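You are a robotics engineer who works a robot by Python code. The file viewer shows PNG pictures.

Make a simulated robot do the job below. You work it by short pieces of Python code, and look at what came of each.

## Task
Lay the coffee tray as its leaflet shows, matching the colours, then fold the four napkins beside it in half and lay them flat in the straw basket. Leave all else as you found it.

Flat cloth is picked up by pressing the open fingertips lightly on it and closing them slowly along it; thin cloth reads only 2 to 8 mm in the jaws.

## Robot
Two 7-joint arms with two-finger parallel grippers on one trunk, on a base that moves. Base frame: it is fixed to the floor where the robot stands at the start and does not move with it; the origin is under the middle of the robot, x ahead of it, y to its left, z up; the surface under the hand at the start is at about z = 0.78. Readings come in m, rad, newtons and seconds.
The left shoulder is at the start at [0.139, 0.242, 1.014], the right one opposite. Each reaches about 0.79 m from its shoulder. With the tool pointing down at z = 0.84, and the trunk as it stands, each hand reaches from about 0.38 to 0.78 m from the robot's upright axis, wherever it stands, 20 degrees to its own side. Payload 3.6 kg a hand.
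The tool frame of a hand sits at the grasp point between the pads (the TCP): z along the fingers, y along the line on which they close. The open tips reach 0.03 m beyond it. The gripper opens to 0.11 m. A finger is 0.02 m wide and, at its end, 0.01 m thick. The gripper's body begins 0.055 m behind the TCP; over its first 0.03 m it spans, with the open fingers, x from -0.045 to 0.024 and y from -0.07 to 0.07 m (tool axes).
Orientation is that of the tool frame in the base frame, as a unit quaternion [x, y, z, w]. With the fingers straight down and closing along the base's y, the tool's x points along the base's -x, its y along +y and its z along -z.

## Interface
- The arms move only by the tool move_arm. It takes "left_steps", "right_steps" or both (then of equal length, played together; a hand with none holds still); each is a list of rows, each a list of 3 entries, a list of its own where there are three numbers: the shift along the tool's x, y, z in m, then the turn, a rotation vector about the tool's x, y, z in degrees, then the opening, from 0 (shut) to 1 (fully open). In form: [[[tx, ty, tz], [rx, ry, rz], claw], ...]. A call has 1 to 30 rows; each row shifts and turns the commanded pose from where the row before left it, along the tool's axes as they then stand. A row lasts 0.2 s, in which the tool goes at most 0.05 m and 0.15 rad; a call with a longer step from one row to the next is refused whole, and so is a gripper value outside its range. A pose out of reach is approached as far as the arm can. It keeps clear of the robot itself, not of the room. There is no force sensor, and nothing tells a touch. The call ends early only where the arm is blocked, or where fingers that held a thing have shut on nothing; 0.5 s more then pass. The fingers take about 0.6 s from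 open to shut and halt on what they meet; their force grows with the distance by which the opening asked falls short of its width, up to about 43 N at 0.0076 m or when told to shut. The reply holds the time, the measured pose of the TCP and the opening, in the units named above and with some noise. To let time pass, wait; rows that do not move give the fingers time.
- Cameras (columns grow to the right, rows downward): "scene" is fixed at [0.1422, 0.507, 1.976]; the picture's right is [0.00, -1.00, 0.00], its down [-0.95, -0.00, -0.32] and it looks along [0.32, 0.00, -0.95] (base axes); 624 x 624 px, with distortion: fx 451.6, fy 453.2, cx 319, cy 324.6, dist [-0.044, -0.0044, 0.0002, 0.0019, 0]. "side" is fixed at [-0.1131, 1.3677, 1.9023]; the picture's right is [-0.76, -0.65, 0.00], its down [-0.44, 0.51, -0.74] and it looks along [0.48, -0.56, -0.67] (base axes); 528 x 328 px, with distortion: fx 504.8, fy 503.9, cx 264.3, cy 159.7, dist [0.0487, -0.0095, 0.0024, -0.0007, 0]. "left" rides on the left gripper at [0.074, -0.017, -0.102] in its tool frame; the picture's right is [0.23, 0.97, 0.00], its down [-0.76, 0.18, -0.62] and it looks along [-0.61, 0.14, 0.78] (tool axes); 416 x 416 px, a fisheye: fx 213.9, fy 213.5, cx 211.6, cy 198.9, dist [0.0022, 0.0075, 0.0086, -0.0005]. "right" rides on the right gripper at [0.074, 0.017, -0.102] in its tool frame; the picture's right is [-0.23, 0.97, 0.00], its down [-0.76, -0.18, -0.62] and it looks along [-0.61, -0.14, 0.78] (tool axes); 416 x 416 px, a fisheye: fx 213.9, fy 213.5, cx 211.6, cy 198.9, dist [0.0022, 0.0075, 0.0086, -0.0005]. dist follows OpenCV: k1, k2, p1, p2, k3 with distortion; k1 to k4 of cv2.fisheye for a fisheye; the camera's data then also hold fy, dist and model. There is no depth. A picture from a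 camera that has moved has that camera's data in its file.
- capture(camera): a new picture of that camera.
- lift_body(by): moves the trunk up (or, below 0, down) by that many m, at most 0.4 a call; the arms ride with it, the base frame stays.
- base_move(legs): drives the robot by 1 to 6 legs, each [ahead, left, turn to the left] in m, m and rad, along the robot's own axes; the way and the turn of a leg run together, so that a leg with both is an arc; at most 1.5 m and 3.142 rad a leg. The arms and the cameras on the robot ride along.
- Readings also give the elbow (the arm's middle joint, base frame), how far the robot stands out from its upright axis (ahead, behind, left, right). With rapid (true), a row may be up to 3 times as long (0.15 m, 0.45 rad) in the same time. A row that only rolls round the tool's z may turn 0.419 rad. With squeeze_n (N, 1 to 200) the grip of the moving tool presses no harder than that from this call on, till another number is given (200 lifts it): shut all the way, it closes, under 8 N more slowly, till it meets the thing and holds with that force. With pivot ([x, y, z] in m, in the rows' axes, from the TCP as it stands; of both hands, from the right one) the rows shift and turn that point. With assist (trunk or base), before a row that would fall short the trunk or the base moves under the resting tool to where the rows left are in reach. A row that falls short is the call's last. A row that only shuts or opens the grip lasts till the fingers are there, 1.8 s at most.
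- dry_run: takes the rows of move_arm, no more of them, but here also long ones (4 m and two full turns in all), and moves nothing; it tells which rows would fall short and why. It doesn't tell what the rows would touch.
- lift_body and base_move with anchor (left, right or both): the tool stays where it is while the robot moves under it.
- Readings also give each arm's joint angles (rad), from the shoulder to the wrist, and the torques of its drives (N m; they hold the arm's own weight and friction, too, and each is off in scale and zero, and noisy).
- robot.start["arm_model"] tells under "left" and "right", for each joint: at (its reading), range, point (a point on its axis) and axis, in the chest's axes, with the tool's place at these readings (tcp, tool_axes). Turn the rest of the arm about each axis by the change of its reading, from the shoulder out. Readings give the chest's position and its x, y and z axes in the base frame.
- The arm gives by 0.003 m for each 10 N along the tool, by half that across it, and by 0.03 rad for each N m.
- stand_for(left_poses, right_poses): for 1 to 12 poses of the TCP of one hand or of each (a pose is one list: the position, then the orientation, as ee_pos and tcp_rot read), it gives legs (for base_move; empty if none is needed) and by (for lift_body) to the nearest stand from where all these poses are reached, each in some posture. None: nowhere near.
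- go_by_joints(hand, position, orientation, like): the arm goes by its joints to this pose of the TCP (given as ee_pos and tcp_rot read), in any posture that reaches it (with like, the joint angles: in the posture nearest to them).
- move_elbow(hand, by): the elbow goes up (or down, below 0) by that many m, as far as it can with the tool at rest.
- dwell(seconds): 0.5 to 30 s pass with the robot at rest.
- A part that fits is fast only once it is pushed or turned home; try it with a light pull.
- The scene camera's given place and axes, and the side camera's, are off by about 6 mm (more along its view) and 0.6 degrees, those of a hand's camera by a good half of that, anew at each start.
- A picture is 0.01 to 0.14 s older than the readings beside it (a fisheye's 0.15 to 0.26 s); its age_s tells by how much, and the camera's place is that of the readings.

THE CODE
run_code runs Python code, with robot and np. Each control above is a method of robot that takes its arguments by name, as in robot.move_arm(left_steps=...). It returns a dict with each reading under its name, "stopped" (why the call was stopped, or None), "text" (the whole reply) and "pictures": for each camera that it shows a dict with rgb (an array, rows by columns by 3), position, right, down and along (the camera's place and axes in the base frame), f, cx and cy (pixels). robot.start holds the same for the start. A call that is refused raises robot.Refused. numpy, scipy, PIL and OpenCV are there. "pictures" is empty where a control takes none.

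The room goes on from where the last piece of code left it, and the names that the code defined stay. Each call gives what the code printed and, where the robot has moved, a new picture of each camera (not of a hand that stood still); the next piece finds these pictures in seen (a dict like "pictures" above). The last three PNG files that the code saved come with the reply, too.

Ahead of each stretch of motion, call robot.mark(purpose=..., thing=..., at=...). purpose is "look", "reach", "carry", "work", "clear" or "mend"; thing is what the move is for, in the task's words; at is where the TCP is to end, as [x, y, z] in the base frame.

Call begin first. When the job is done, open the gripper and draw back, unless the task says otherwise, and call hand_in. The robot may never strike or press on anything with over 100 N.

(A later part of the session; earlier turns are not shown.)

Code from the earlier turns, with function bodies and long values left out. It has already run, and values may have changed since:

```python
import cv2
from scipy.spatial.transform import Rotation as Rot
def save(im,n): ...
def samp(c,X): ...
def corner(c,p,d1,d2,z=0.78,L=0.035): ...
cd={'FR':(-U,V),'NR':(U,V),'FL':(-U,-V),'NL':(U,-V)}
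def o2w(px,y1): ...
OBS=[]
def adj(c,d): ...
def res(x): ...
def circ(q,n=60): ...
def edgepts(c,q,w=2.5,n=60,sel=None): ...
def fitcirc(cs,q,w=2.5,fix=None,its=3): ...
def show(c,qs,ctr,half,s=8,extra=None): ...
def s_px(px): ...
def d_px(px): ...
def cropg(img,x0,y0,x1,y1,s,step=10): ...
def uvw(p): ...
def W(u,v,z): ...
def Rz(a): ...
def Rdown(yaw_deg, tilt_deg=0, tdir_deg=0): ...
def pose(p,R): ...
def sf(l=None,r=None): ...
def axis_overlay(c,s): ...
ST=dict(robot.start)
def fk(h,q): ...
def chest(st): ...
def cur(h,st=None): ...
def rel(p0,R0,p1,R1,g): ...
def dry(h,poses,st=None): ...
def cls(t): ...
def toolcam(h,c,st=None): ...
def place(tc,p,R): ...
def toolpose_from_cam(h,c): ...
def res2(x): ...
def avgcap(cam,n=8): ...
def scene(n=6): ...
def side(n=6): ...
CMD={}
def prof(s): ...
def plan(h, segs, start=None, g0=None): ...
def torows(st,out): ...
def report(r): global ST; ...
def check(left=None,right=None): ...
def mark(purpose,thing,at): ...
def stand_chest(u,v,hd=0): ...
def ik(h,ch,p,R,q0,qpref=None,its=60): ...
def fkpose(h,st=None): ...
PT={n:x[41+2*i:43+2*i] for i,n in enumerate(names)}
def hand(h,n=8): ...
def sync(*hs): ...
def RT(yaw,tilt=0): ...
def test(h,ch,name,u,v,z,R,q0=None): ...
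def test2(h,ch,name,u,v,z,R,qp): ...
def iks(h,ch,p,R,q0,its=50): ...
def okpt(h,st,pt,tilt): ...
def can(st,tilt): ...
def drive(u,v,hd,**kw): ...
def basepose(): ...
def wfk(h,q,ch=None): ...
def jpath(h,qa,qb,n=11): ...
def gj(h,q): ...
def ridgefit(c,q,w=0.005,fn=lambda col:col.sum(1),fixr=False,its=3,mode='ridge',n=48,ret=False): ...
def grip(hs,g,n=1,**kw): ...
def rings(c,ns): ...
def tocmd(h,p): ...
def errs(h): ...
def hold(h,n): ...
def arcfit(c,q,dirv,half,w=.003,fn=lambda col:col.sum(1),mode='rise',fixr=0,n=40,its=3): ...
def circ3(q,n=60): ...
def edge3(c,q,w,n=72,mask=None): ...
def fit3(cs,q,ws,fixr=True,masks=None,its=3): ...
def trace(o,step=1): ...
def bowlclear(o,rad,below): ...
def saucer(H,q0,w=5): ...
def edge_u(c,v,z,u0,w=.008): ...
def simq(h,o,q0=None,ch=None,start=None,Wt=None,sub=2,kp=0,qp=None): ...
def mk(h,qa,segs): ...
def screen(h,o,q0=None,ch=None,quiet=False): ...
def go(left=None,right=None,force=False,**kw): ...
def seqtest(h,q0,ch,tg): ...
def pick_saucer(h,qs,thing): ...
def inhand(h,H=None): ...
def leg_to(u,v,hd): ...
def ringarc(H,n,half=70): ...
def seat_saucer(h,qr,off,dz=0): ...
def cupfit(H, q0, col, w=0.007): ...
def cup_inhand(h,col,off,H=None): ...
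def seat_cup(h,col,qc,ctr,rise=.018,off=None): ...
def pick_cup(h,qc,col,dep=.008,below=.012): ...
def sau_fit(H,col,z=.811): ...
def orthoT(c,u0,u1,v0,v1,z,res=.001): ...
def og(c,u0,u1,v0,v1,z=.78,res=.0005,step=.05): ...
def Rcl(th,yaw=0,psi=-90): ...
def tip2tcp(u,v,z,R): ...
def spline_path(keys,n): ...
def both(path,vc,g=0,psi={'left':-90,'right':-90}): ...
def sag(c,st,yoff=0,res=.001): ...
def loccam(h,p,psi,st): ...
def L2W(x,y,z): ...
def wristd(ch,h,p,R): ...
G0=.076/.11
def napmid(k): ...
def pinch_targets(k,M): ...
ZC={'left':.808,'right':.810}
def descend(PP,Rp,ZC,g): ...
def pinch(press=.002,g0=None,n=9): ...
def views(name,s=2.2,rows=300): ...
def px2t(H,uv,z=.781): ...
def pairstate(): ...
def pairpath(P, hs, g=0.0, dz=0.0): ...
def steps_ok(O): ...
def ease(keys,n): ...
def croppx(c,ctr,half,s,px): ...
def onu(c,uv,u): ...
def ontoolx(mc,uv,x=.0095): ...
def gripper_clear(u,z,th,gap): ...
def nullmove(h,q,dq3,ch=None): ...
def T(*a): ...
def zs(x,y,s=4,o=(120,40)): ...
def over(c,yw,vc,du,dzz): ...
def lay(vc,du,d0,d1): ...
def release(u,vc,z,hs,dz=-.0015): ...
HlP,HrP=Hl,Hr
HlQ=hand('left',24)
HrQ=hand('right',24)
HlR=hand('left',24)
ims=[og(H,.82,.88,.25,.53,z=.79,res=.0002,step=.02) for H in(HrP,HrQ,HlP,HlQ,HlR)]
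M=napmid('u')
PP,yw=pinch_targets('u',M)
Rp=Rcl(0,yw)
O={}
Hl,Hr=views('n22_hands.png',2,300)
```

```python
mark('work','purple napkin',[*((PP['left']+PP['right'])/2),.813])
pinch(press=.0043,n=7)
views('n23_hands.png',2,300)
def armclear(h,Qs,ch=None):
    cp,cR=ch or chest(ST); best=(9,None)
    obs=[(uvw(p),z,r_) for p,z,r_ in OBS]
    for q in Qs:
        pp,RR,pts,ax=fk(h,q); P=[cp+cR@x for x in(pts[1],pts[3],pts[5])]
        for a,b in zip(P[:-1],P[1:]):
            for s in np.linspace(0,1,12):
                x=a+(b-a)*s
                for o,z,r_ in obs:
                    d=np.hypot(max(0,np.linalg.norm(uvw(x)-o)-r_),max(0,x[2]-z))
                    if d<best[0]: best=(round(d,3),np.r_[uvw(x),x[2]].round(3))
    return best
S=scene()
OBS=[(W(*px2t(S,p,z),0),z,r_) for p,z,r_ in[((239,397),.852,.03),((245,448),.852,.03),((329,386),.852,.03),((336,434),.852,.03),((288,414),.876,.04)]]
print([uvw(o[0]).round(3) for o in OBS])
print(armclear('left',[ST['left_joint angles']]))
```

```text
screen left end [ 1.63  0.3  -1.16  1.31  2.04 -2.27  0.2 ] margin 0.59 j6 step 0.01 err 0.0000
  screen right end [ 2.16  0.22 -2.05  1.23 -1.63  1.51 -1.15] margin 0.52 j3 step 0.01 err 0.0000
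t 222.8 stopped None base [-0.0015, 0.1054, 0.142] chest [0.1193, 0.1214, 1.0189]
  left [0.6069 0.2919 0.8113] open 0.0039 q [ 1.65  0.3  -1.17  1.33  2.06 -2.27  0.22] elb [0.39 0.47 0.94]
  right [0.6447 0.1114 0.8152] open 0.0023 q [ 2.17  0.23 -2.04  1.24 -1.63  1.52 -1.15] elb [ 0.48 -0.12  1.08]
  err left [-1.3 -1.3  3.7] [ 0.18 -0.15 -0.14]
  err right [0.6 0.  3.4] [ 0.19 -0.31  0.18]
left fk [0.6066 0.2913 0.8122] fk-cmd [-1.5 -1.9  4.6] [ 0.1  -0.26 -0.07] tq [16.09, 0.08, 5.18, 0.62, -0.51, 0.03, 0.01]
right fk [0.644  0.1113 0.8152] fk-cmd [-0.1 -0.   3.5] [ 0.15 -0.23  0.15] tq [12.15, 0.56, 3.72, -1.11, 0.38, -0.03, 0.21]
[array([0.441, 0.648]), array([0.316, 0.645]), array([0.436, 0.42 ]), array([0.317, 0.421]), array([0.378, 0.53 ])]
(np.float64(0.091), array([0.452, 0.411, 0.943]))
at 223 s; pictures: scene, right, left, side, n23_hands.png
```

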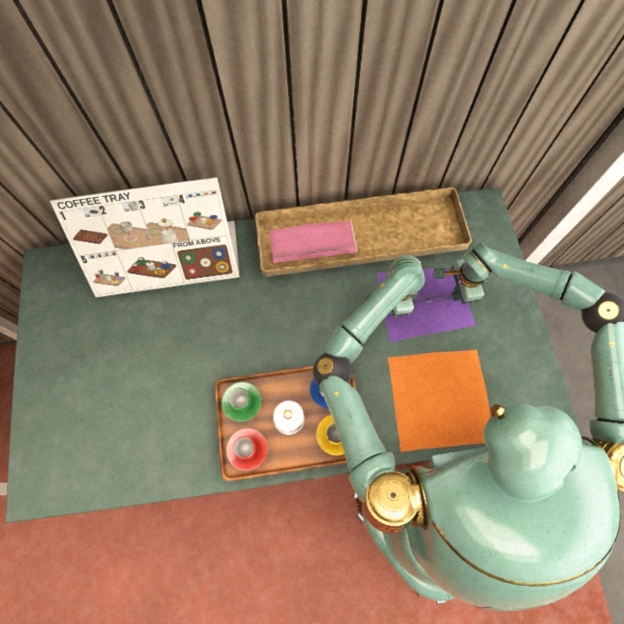

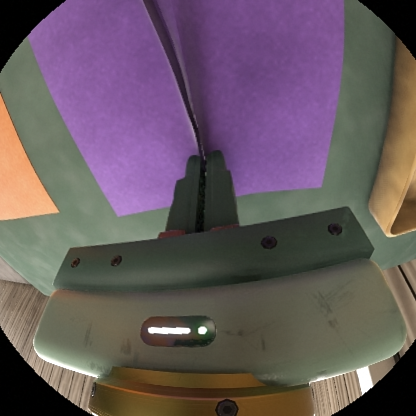

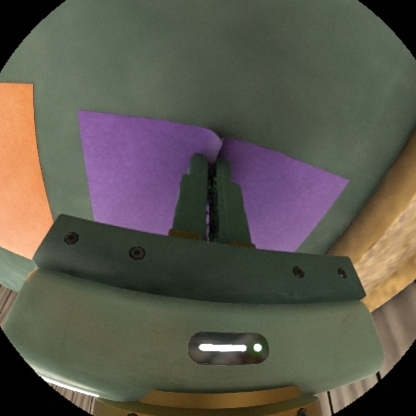

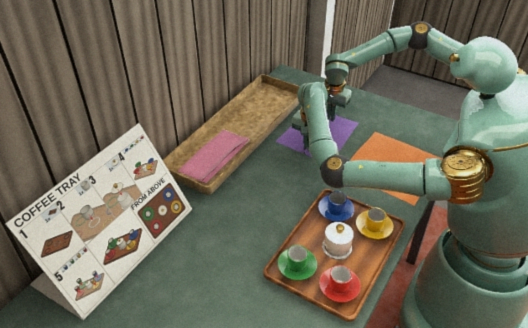

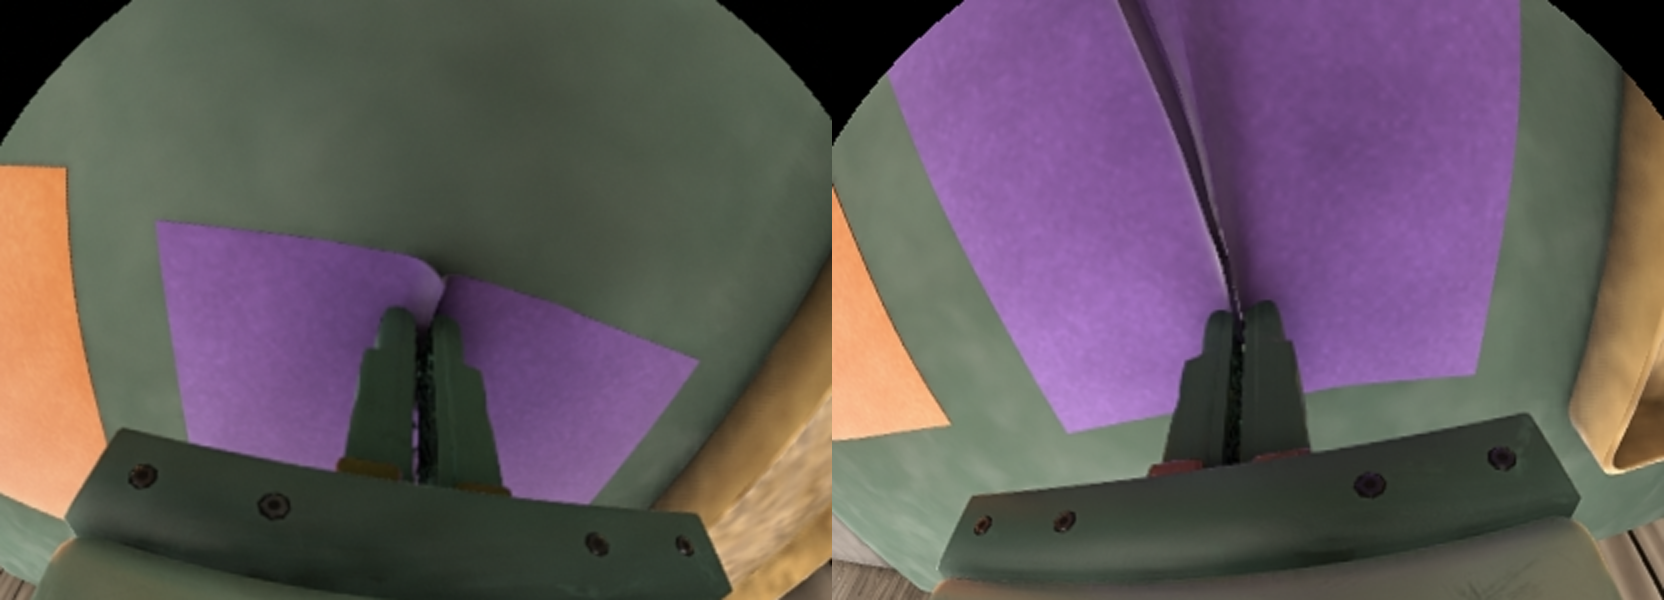

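```python
Hl=hand('left',16);Hr=hand('right',16)
for h,H,cs in(('left',Hl,[(78.2,110.2),(349.3,180)]),('right',Hr,[(117.3,216.5),(321.8,187)])):
    z=H['tp'][2]-.03; C=[px2t(H,c,z) for c in cs]; t=uvw(H['tp']); print(h,[np.round(c-t,4) for c in C],[np.round(np.linalg.norm(c-t),4) for c in C])
a=og(Hl,.52,.79,-.04,.26,z=Hl['tp'][2]-.03,res=.0004); b=og(Hr,.52,.79,-.04,.26,z=Hr['tp'][2]-.03,res=.0004)
save(np.hstack([a,b]),'n24_o.png')
save(np.hstack([cv2.resize(Hl['rgb'][110:190,175:255],None,fx=10,fy=10,interpolation=cv2.INTER_CUBIC),cv2.resize(Hr['rgb'][0:190,120:260],(590,800),interpolation=cv2.INTER_CUBIC)]),'n24_z.png')
```

```text
left [array([-0.0956,  0.0249]), array([0.1156, 0.0213])] [np.float64(0.0988), np.float64(0.1176)]
right [array([-0.0913, -0.0349]), array([ 0.0891, -0.037 ])] [np.float64(0.0978), np.float64(0.0965)]
at 223 s; pictures: n24_o.png, n24_z.png
```

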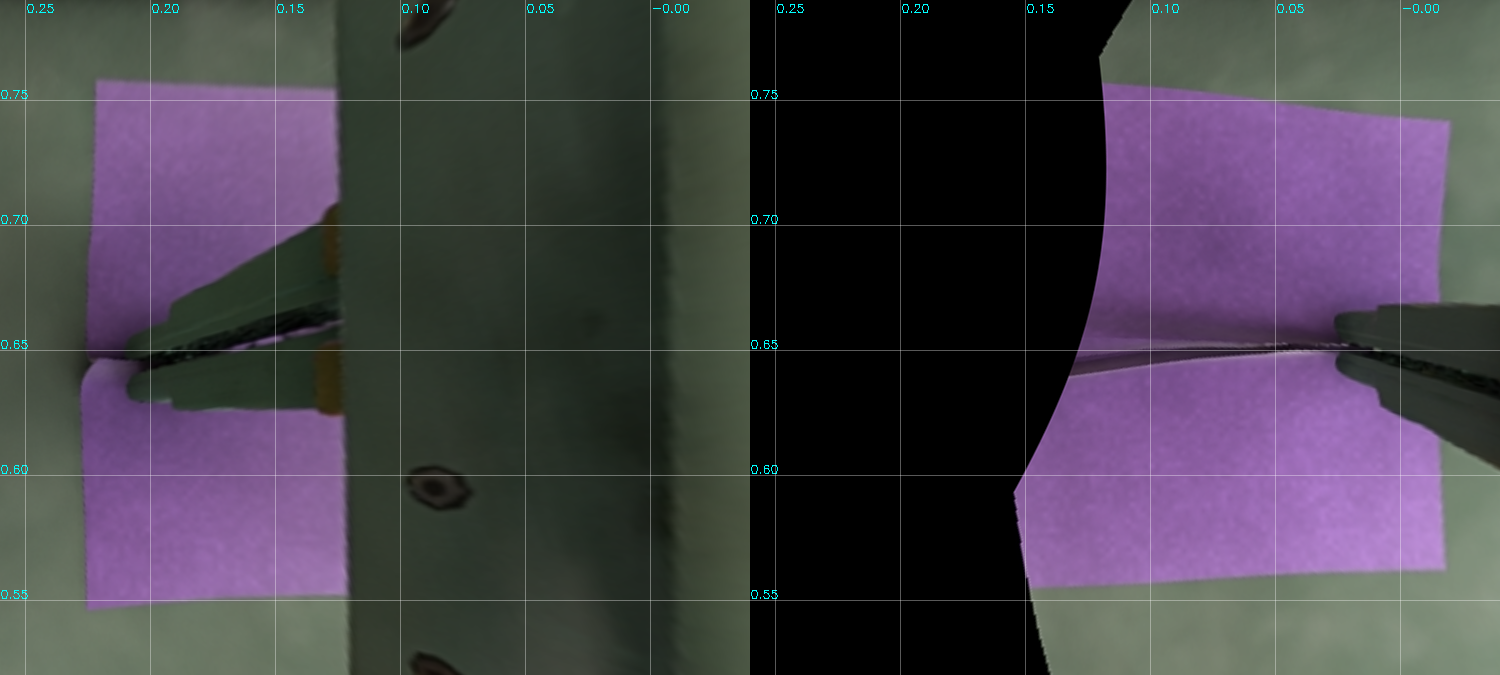

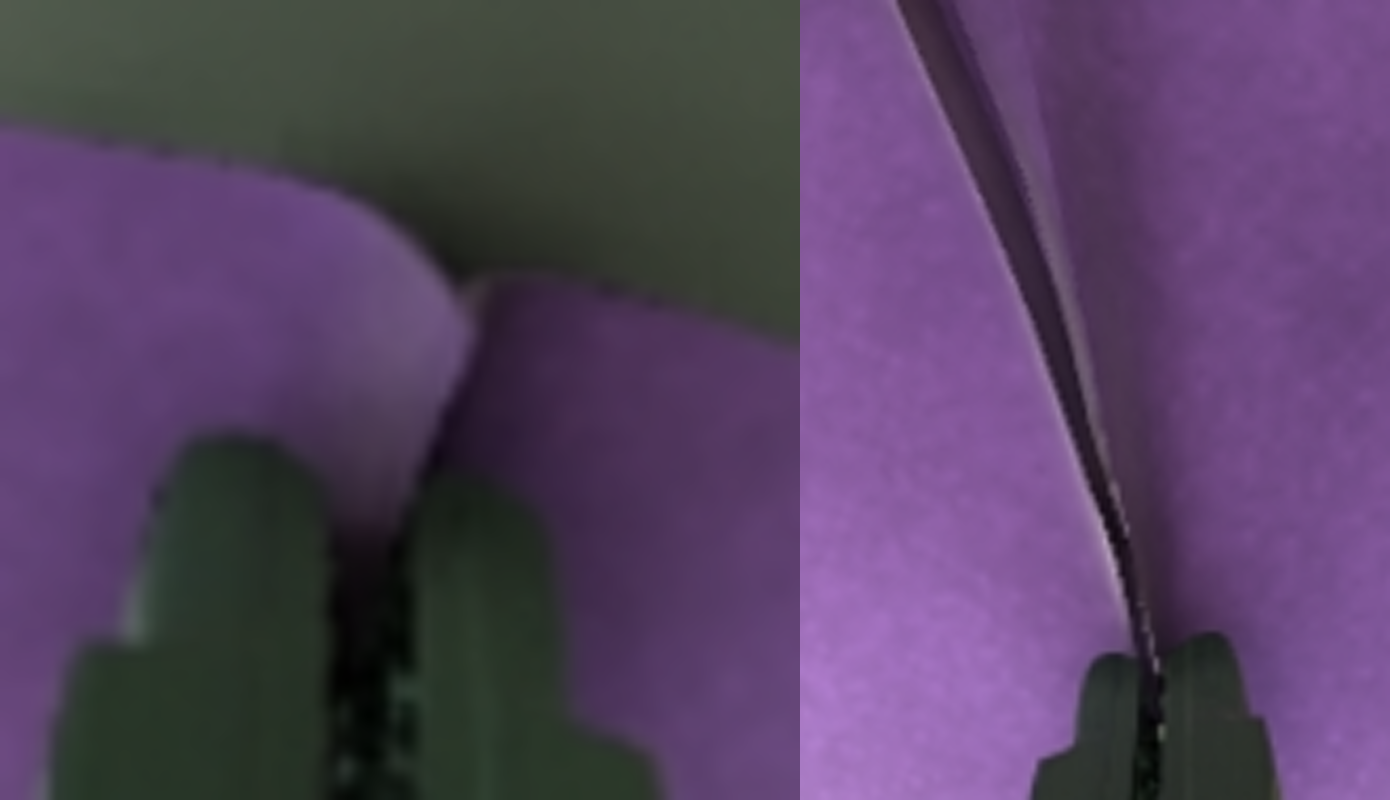

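```python
pL,RL_=fkpose('left'); p0,R0=CMD['left']; ufar=W(np.cos(np.radians(yw)),np.sin(np.radians(yw)),0)
print('closing axis',R0[:,1],ufar)
Rt=Rcl(-1,yw); tipxy=pL.copy(); tipxy[:2]=p0[:2]+(pL[:2]-p0[:2])*.5
gq=.028/.11
def at_(s,z,R): return np.r_[(tipxy+ufar*s)[:2],pL[2]-.03+z]-R[:,2]*.03
o=[(at_(0,.001,R0),R0,0.),(at_(0,.003,R0),R0,0.),(at_(.004,.004,R0),R0,.014/.11),(at_(.012,.004,Rt),Rt,gq)]
mark('mend','purple napkin',o[-1][0])
r=go(left=o); errs('left')
Hl,Hr=views('n25_hands.png',2,300)
a=og(Hl,.52,.79,-.04,.26,z=pL[2]-.03,res=.0004); b=og(Hr,.52,.79,-.04,.26,z=Hr['tp'][2]-.03,res=.0004)
save(np.hstack([a,b]),'n25_o.png')
```

```text
closing axis [0.9849 0.1729 0.    ] [0.9849 0.1729 0.    ]
  screen left end [ 1.67  0.26 -1.16  1.22  2.07 -2.29  0.16] margin 0.57 j6 step 0.07 err 0.0000
t 224.7 stopped None base [-0.0016, 0.1054, 0.142] chest [0.1199, 0.1214, 1.0189]
  left [0.6193 0.2945 0.8152] open 0.0281 q [ 1.66  0.27 -1.16  1.24  2.07 -2.28  0.17] elb [0.39 0.46 0.95]
  right [0.6448 0.1114 0.8152] open 0.0023 q [ 2.17  0.23 -2.04  1.24 -1.63  1.52 -1.15] elb [ 0.48 -0.12  1.08]
  err left [-0.4  0.  -1. ] [-0.15 -0.12 -0.14]
left fk [0.6189 0.2948 0.8159] fk-cmd [-0.8  0.4 -0.3] [ 0.05 -0.21 -0.06] tq [18.92, -0.45, 6.52, 1.86, -0.05, 0.03, -0.03]
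at 225 s; pictures: scene, left, side, n25_hands.png, n25_o.png
```

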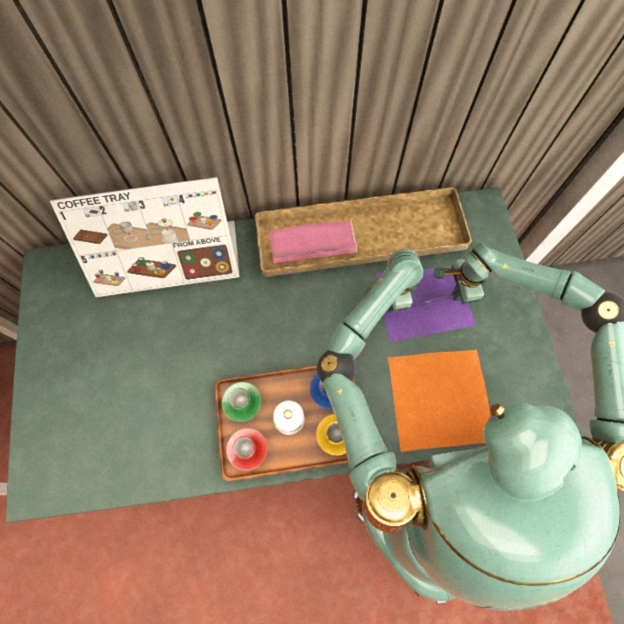

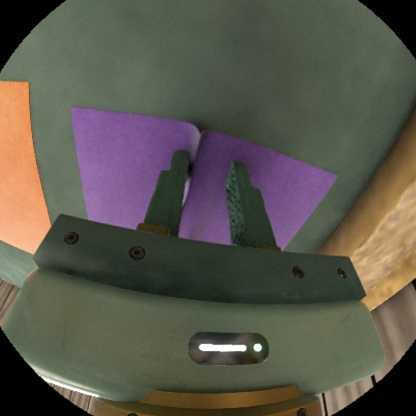

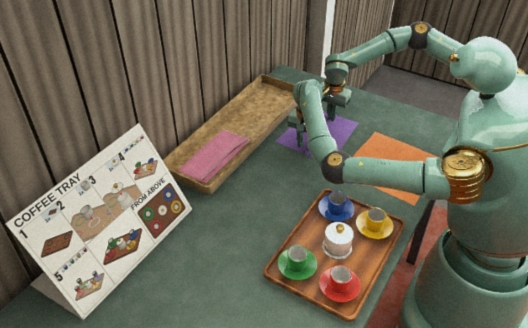

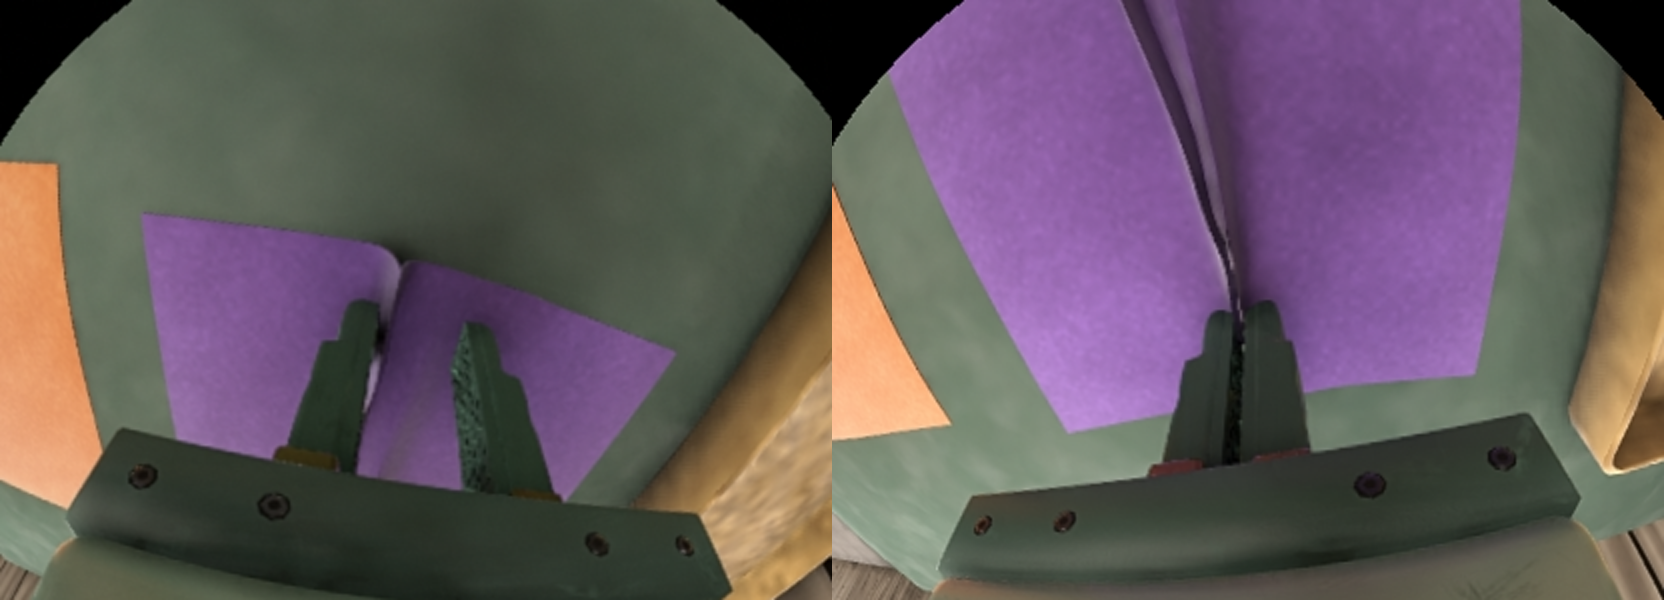

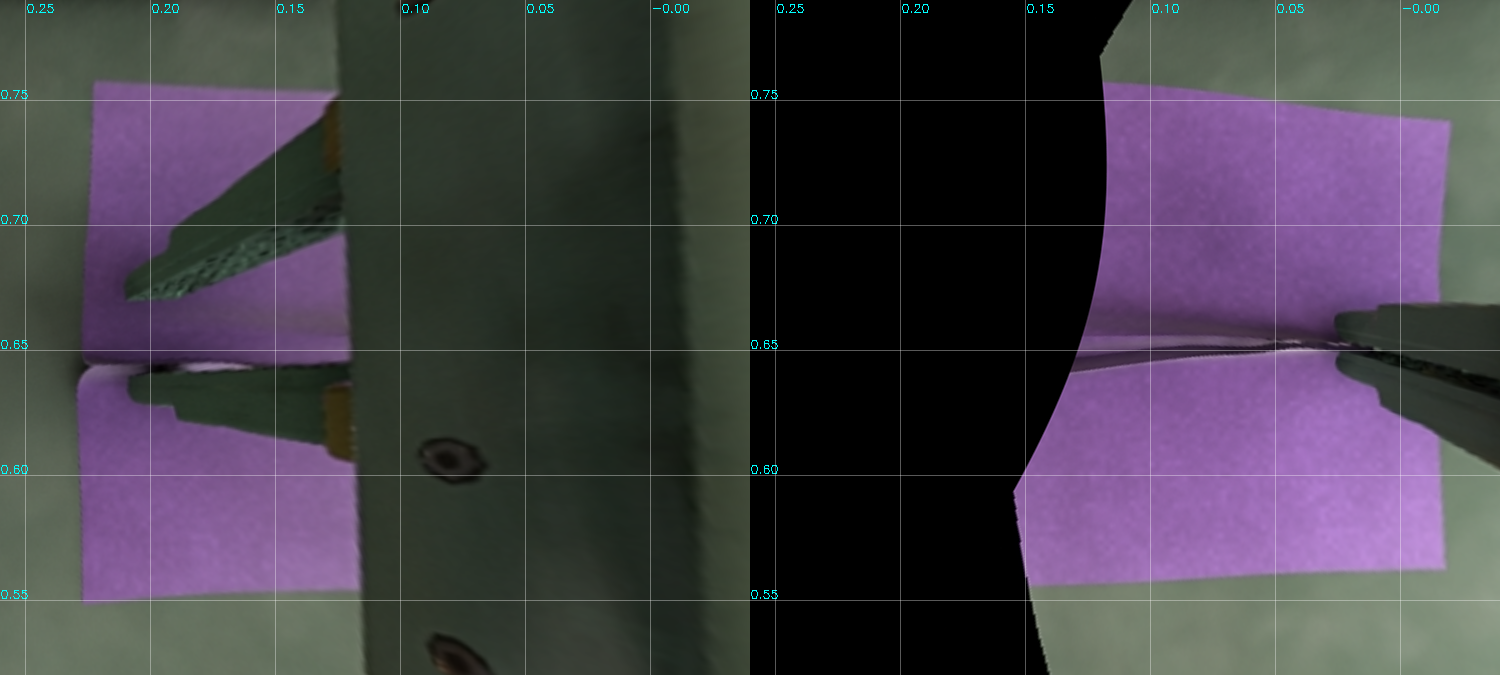

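```python
Rt=Rcl(-1,yw)
o=[(at_(.012,0.,Rt),Rt,gq),(at_(.012,-.003,Rt),Rt,gq),(at_(.012,-.005,Rt),Rt,gq),(at_(.012,-.0053,Rt),Rt,gq)]
o+=[(at_(.012,-.0053+.00003*i,Rt),Rt,g/.11) for i,g in enumerate((.021,.014,0.,0.),1)]
mark('mend','purple napkin',o[-1][0])
r=go(left=o,squeeze_n=200); errs('left')
Hl,Hr=views('n26_hands.png',2,300)
a=og(Hl,.52,.79,-.04,.26,z=Hl['tp'][2]-.03,res=.0004); b=og(Hr,.52,.79,-.04,.26,z=Hr['tp'][2]-.03,res=.0004)
save(np.hstack([a,b]),'n26_o.png'); print(uvw(Hl['tp']),uvw(Hr['tp']))
```

```text
screen left end [ 1.65  0.26 -1.15  1.22  2.04 -2.27  0.15] margin 0.58 j6 step 0.01 err 0.0000
t 227.0 stopped None base [-0.0015, 0.1054, 0.142] chest [0.1194, 0.1212, 1.0189]
  left [0.6206 0.2937 0.8116] open 0.0023 q [ 1.66  0.26 -1.16  1.23  2.04 -2.27  0.15] elb [0.39 0.46 0.95]
  right [0.6447 0.1114 0.8152] open 0.0023 q [ 2.17  0.23 -2.04  1.24 -1.63  1.52 -1.15] elb [ 0.48 -0.12  1.08]
  err left [ 0.9 -0.8  4.6] [ 0.13 -0.5  -0.14]
left fk [0.6198 0.2933 0.8113] fk-cmd [ 0.1 -1.2  4.3] [ 0.28 -0.42 -0.16] tq [11.83, -0.34, 2.87, 0.64, 0.49, 0.16, 0.03]
[0.6558 0.2003] [0.6534 0.0165]
at 227 s; pictures: scene, left, side, n26_hands.png, n26_o.png
```

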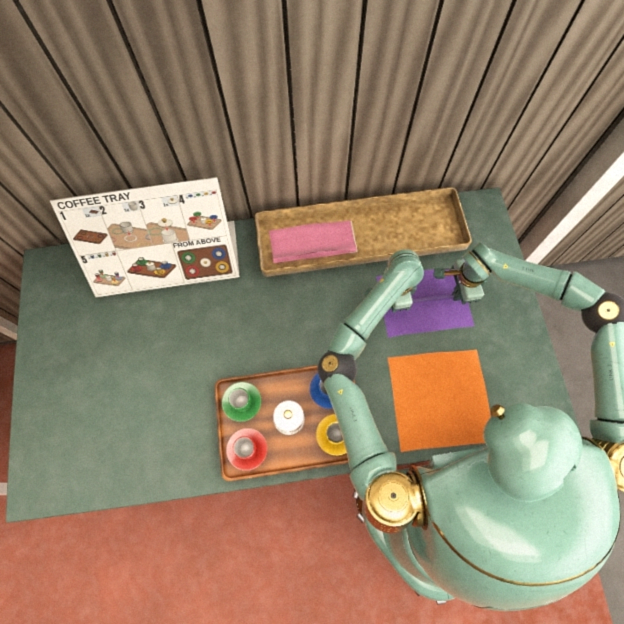

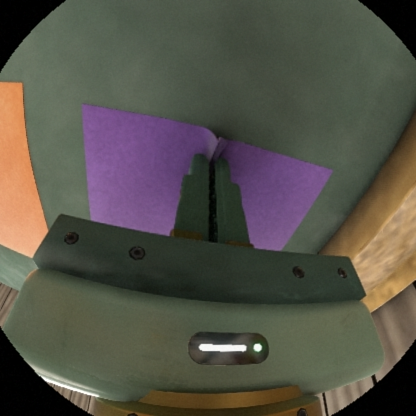

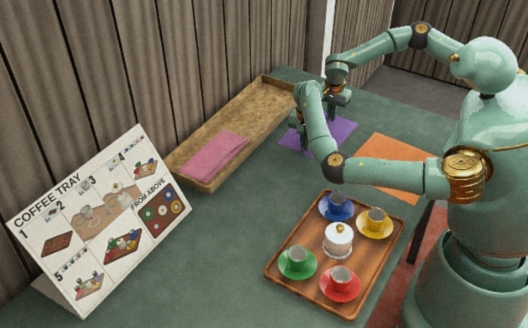

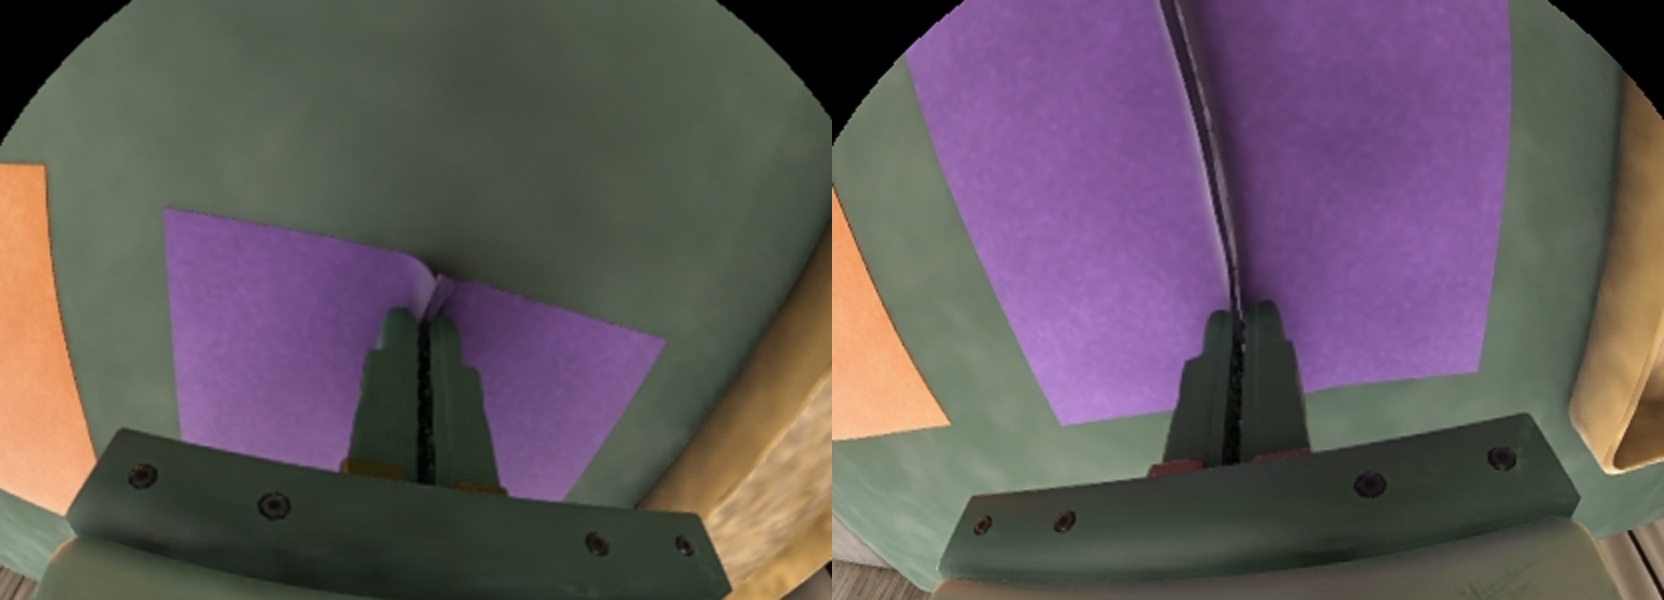

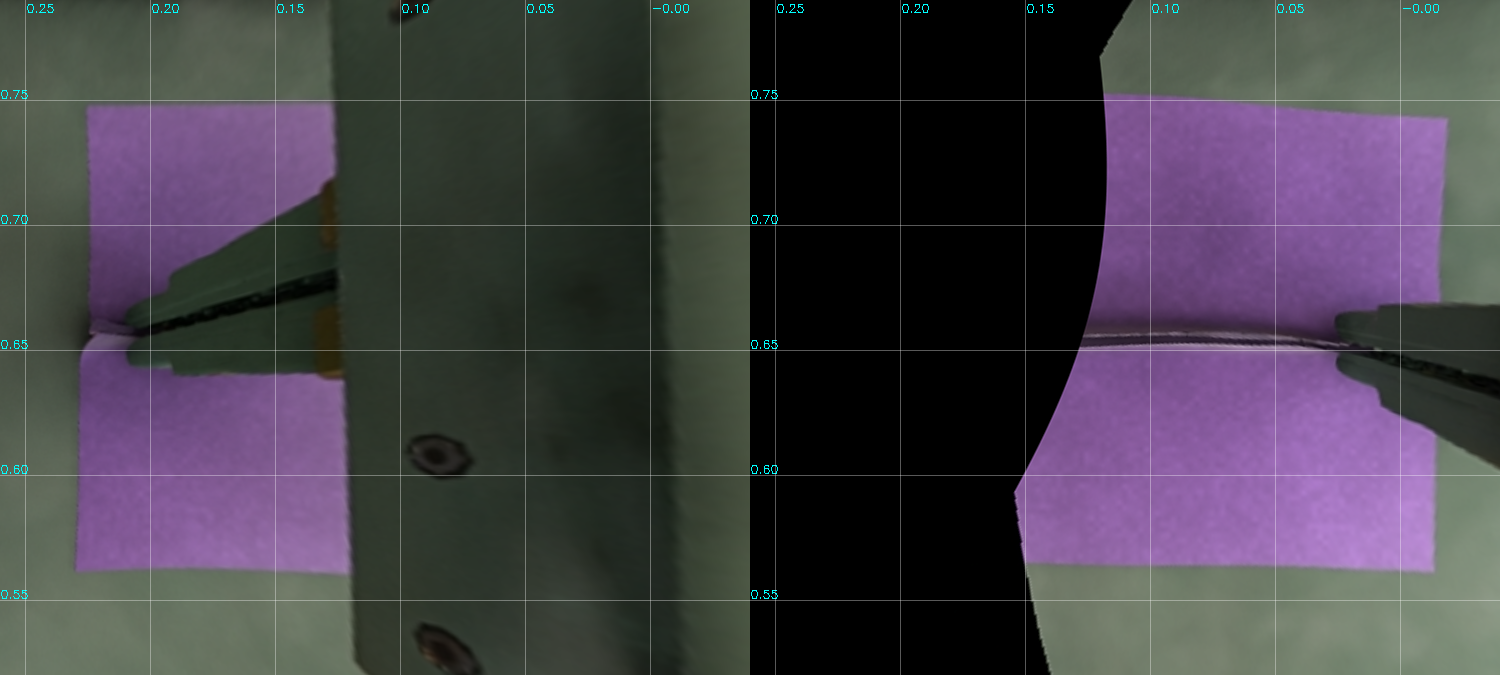

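```python
def blendin(O,start,n0=2,n1=8):
    # remove the jump between the present command and the path's own start
    out={}
    for h,o in O.items():
        dp=CMD[h][0]-start[h][0][0]; w=Rot.from_matrix(CMD[h][1]@start[h][0][1].T).as_rotvec(); out[h]=[]
        for i,(p,R,g) in enumerate(o):
            k=1-np.clip((i+1-n0)/(n1-n0),0,1); out[h].append((p+k*dp,Rot.from_rotvec(k*w).as_matrix()@R,g))
    return out
c,hs,yw,dz=pairstate(); print(c,hs,yw,dz); hs-=.001; vc=.111
PE=ease([[0,*c,0,yw],[3,c[0],c[1],c[2]+.025,0,yw],[12,c[0]+.004,vc,.936,0,0]],12)
OE=blendin(pairpath(PE,hs,dz=-.002),pairpath([[*c,0,yw]],hs,dz=-.002)); steps_ok(OE)
print(armclear('left',screen('left',OE['left'])[1]))
mark('work','purple napkin',W(.658,vc,.966))
r=go(**OE)
views('n27_hands.png',2,300)
D=side(); save(cv2.resize(D['rgb'][40:200,220:420],None,fx=5,fy=5,interpolation=cv2.INTER_CUBIC),'n27_side.png')
```

```text
[0.6544 0.1091 0.7794] 0.09234562469224601 -0.5811048553085808 -0.002375470766687038
left 12 max step 0.0198 0.4
right 12 max step 0.0197 0.37
  screen left end [ 2.02  0.23 -1.25  1.1   2.49 -2.5   0.28] margin 0.36 j6 step 0.06 err 0.0000
(np.float64(0.094), array([0.455, 0.399, 0.946]))
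  screen left end [ 2.02  0.23 -1.25  1.1   2.49 -2.5   0.28] margin 0.36 j6 step 0.06 err 0.0000
  screen right end [ 2.42  0.16 -2.03  1.05 -1.55  1.86 -1.4 ] margin 0.52 j3 step 0.04 err 0.0000
t 230.5 stopped None base [-0.0015, 0.1054, 0.142] chest [0.1213, 0.1216, 1.0182]
  left [0.6225 0.2951 0.9627] open 0.0023 q [ 2.02  0.24 -1.25  1.1   2.49 -2.5   0.29] elb [0.4  0.45 1.06]
  right [0.6491 0.1156 0.9669] open 0.0023 q [ 2.42  0.16 -2.02  1.06 -1.55  1.86 -1.39] elb [ 0.45 -0.1   1.15]
  err left [ 0.4 -0.6 -1.3] [ 0.07  0.09 -0.15]
  err right [ 0.5  0.7 -1.1] [ 0.    0.   -0.15]
at 231 s; pictures: scene, right, left, side, n27_hands.png, n27_side.png
```

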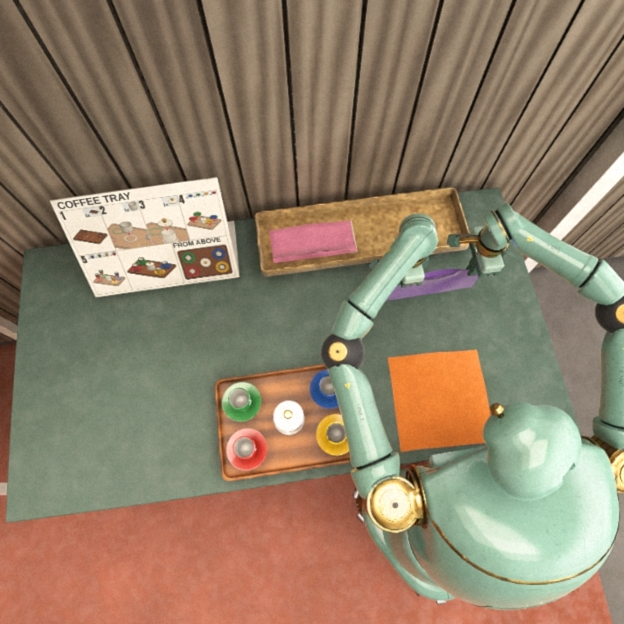

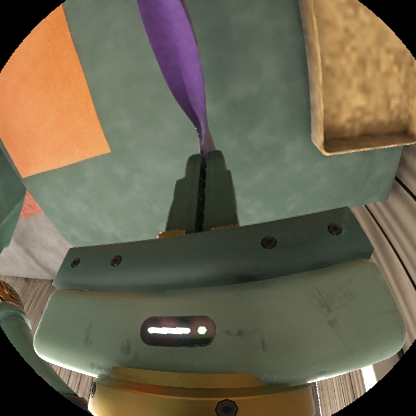

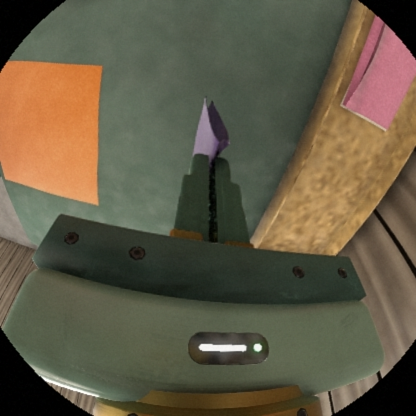

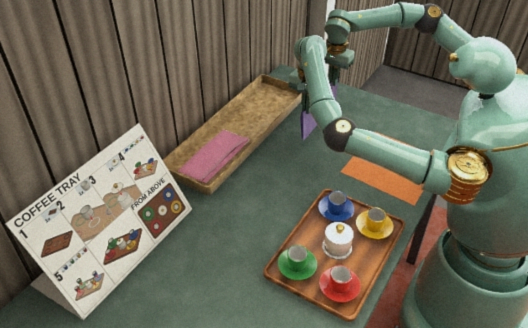

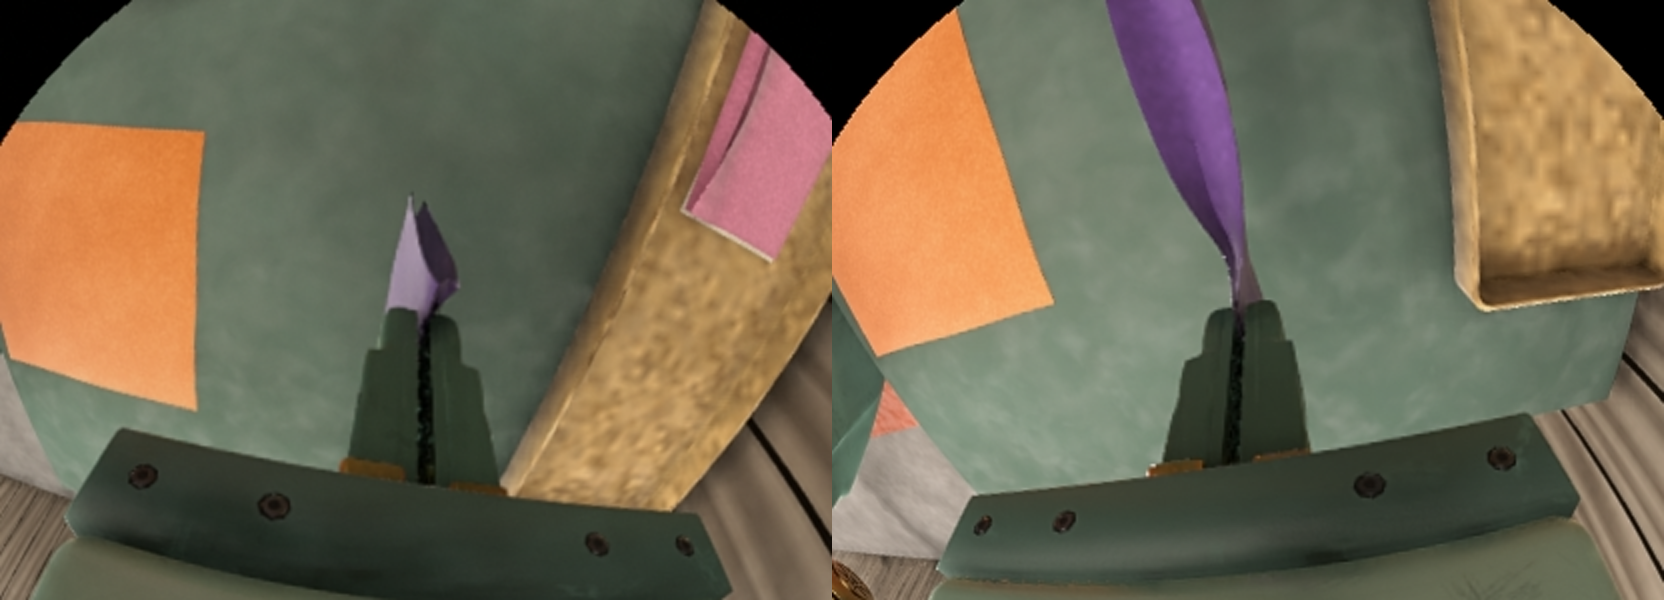

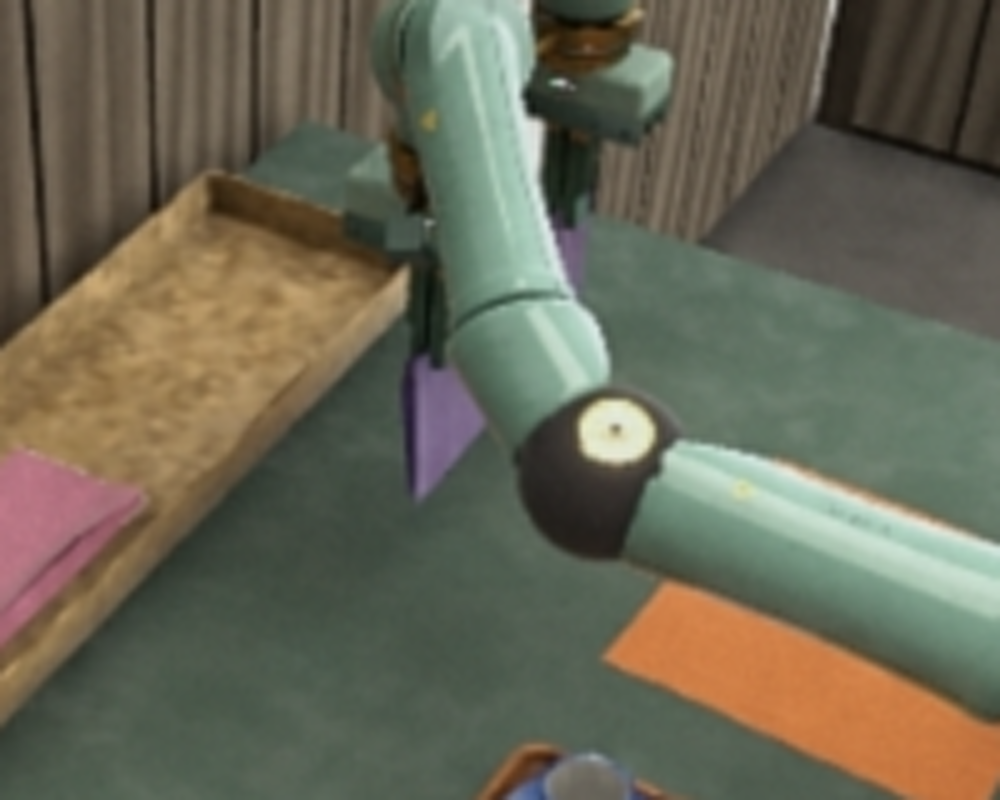

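```python
Hl=hand('left');Hr=hand('right')
a=og(Hl,.76,1.02,-.08,.32,z=.817,res=.0005,step=.02); b=og(Hr,.76,1.02,-.08,.32,z=.819,res=.0005,step=.02)
save(np.hstack([a,b]),'n28_o.png')
c,_,yw,dz=pairstate()
PA=over(c,yw,vc,0,0); OA=pairpath(PA,hs,dz=-.0015); PB=lay(vc,0,0,.001); OB_=pairpath(PB,hs,dz=-.0015)
steps_ok(OA)
for h in OA:
    ok,Qs=screen(h,OA[h]+OB_[h])
    if h=='left': print(armclear(h,Qs))
```

```text
left 16 max step 0.0272 7.35
right 16 max step 0.0272 7.35
  screen left end [ 1.69  0.03 -1.06  0.65  1.08 -1.35 -0.6 ] margin 0.37 j6 step 0.22 err 0.0000
(np.float64(0.114), array([0.463, 0.342, 0.953]))
  screen right end [ 1.96 -0.01 -1.96  0.58 -1.91  1.04 -1.12] margin 0.13 j5 step 0.14 err 0.0000
at 231 s; pictures: n28_o.png
```

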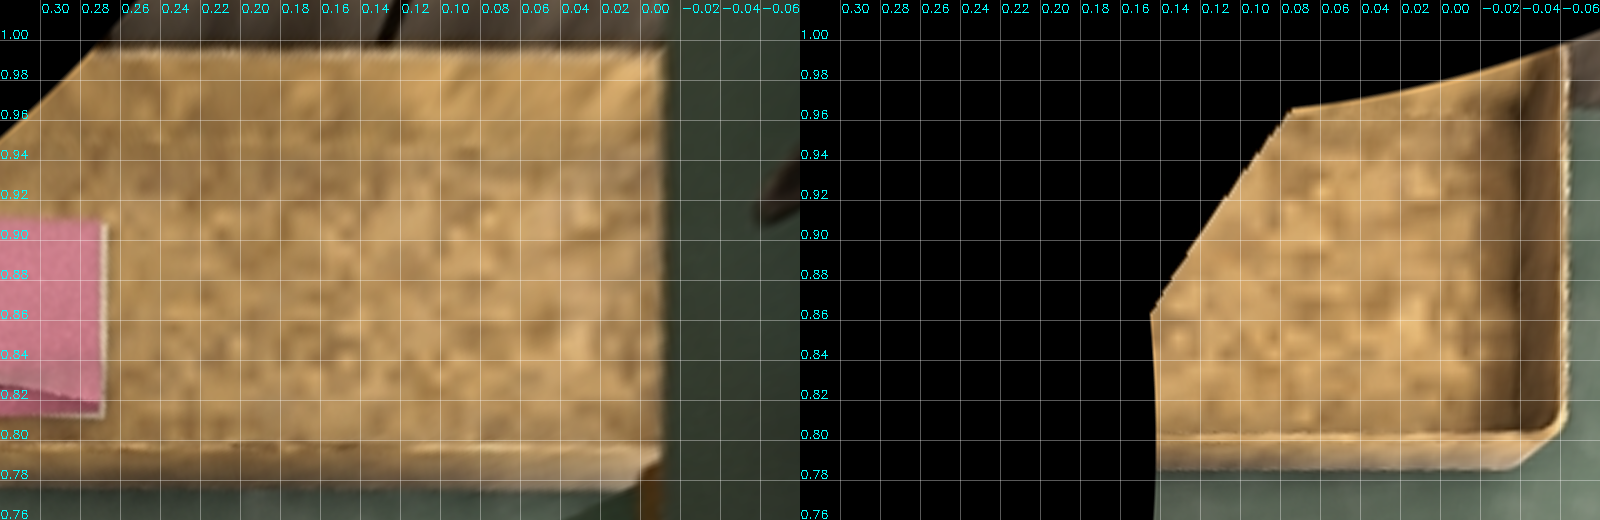

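```python
mark('carry','purple napkin',W(.914,vc,.904))
r=go(**OA)
Hl,Hr=views('n29_hands.png',2,300)
D=side(); save(cv2.resize(D['rgb'][40:160,200:360],None,fx=6,fy=6,interpolation=cv2.INTER_CUBIC),'n29_side.png')
```

```text
screen left end [ 1.72  0.   -1.25  0.53  0.26 -0.64 -0.24] margin 0.37 j6 step 0.22 err 0.0000
  screen right end [ 1.92 -0.08 -2.07  0.44 -2.68  0.54 -0.16] margin 0.18 j5 step 0.12 err 0.0000
t 234.8 stopped None base [-0.0015, 0.1054, 0.142] chest [0.1206, 0.1216, 1.0198]
  left [0.8754 0.3321 0.9012] open 0.0023 q [ 1.71 -0.01 -1.22  0.51  0.24 -0.63 -0.26] elb [0.41 0.38 0.96]
  right [0.9027 0.1522 0.9043] open 0.0023 q [ 1.89 -0.1  -2.05  0.39 -2.67  0.52 -0.19] elb [ 0.47 -0.01  1.  ]
  err left [ 0.5 -0.6 -1.6] [-0.2   0.21  0.06]
  err right [ 1.3  0.2 -1.5] [ 0.2   0.18 -0.05]
at 235 s; pictures: scene, right, left, side, n29_hands.png, n29_side.png
```

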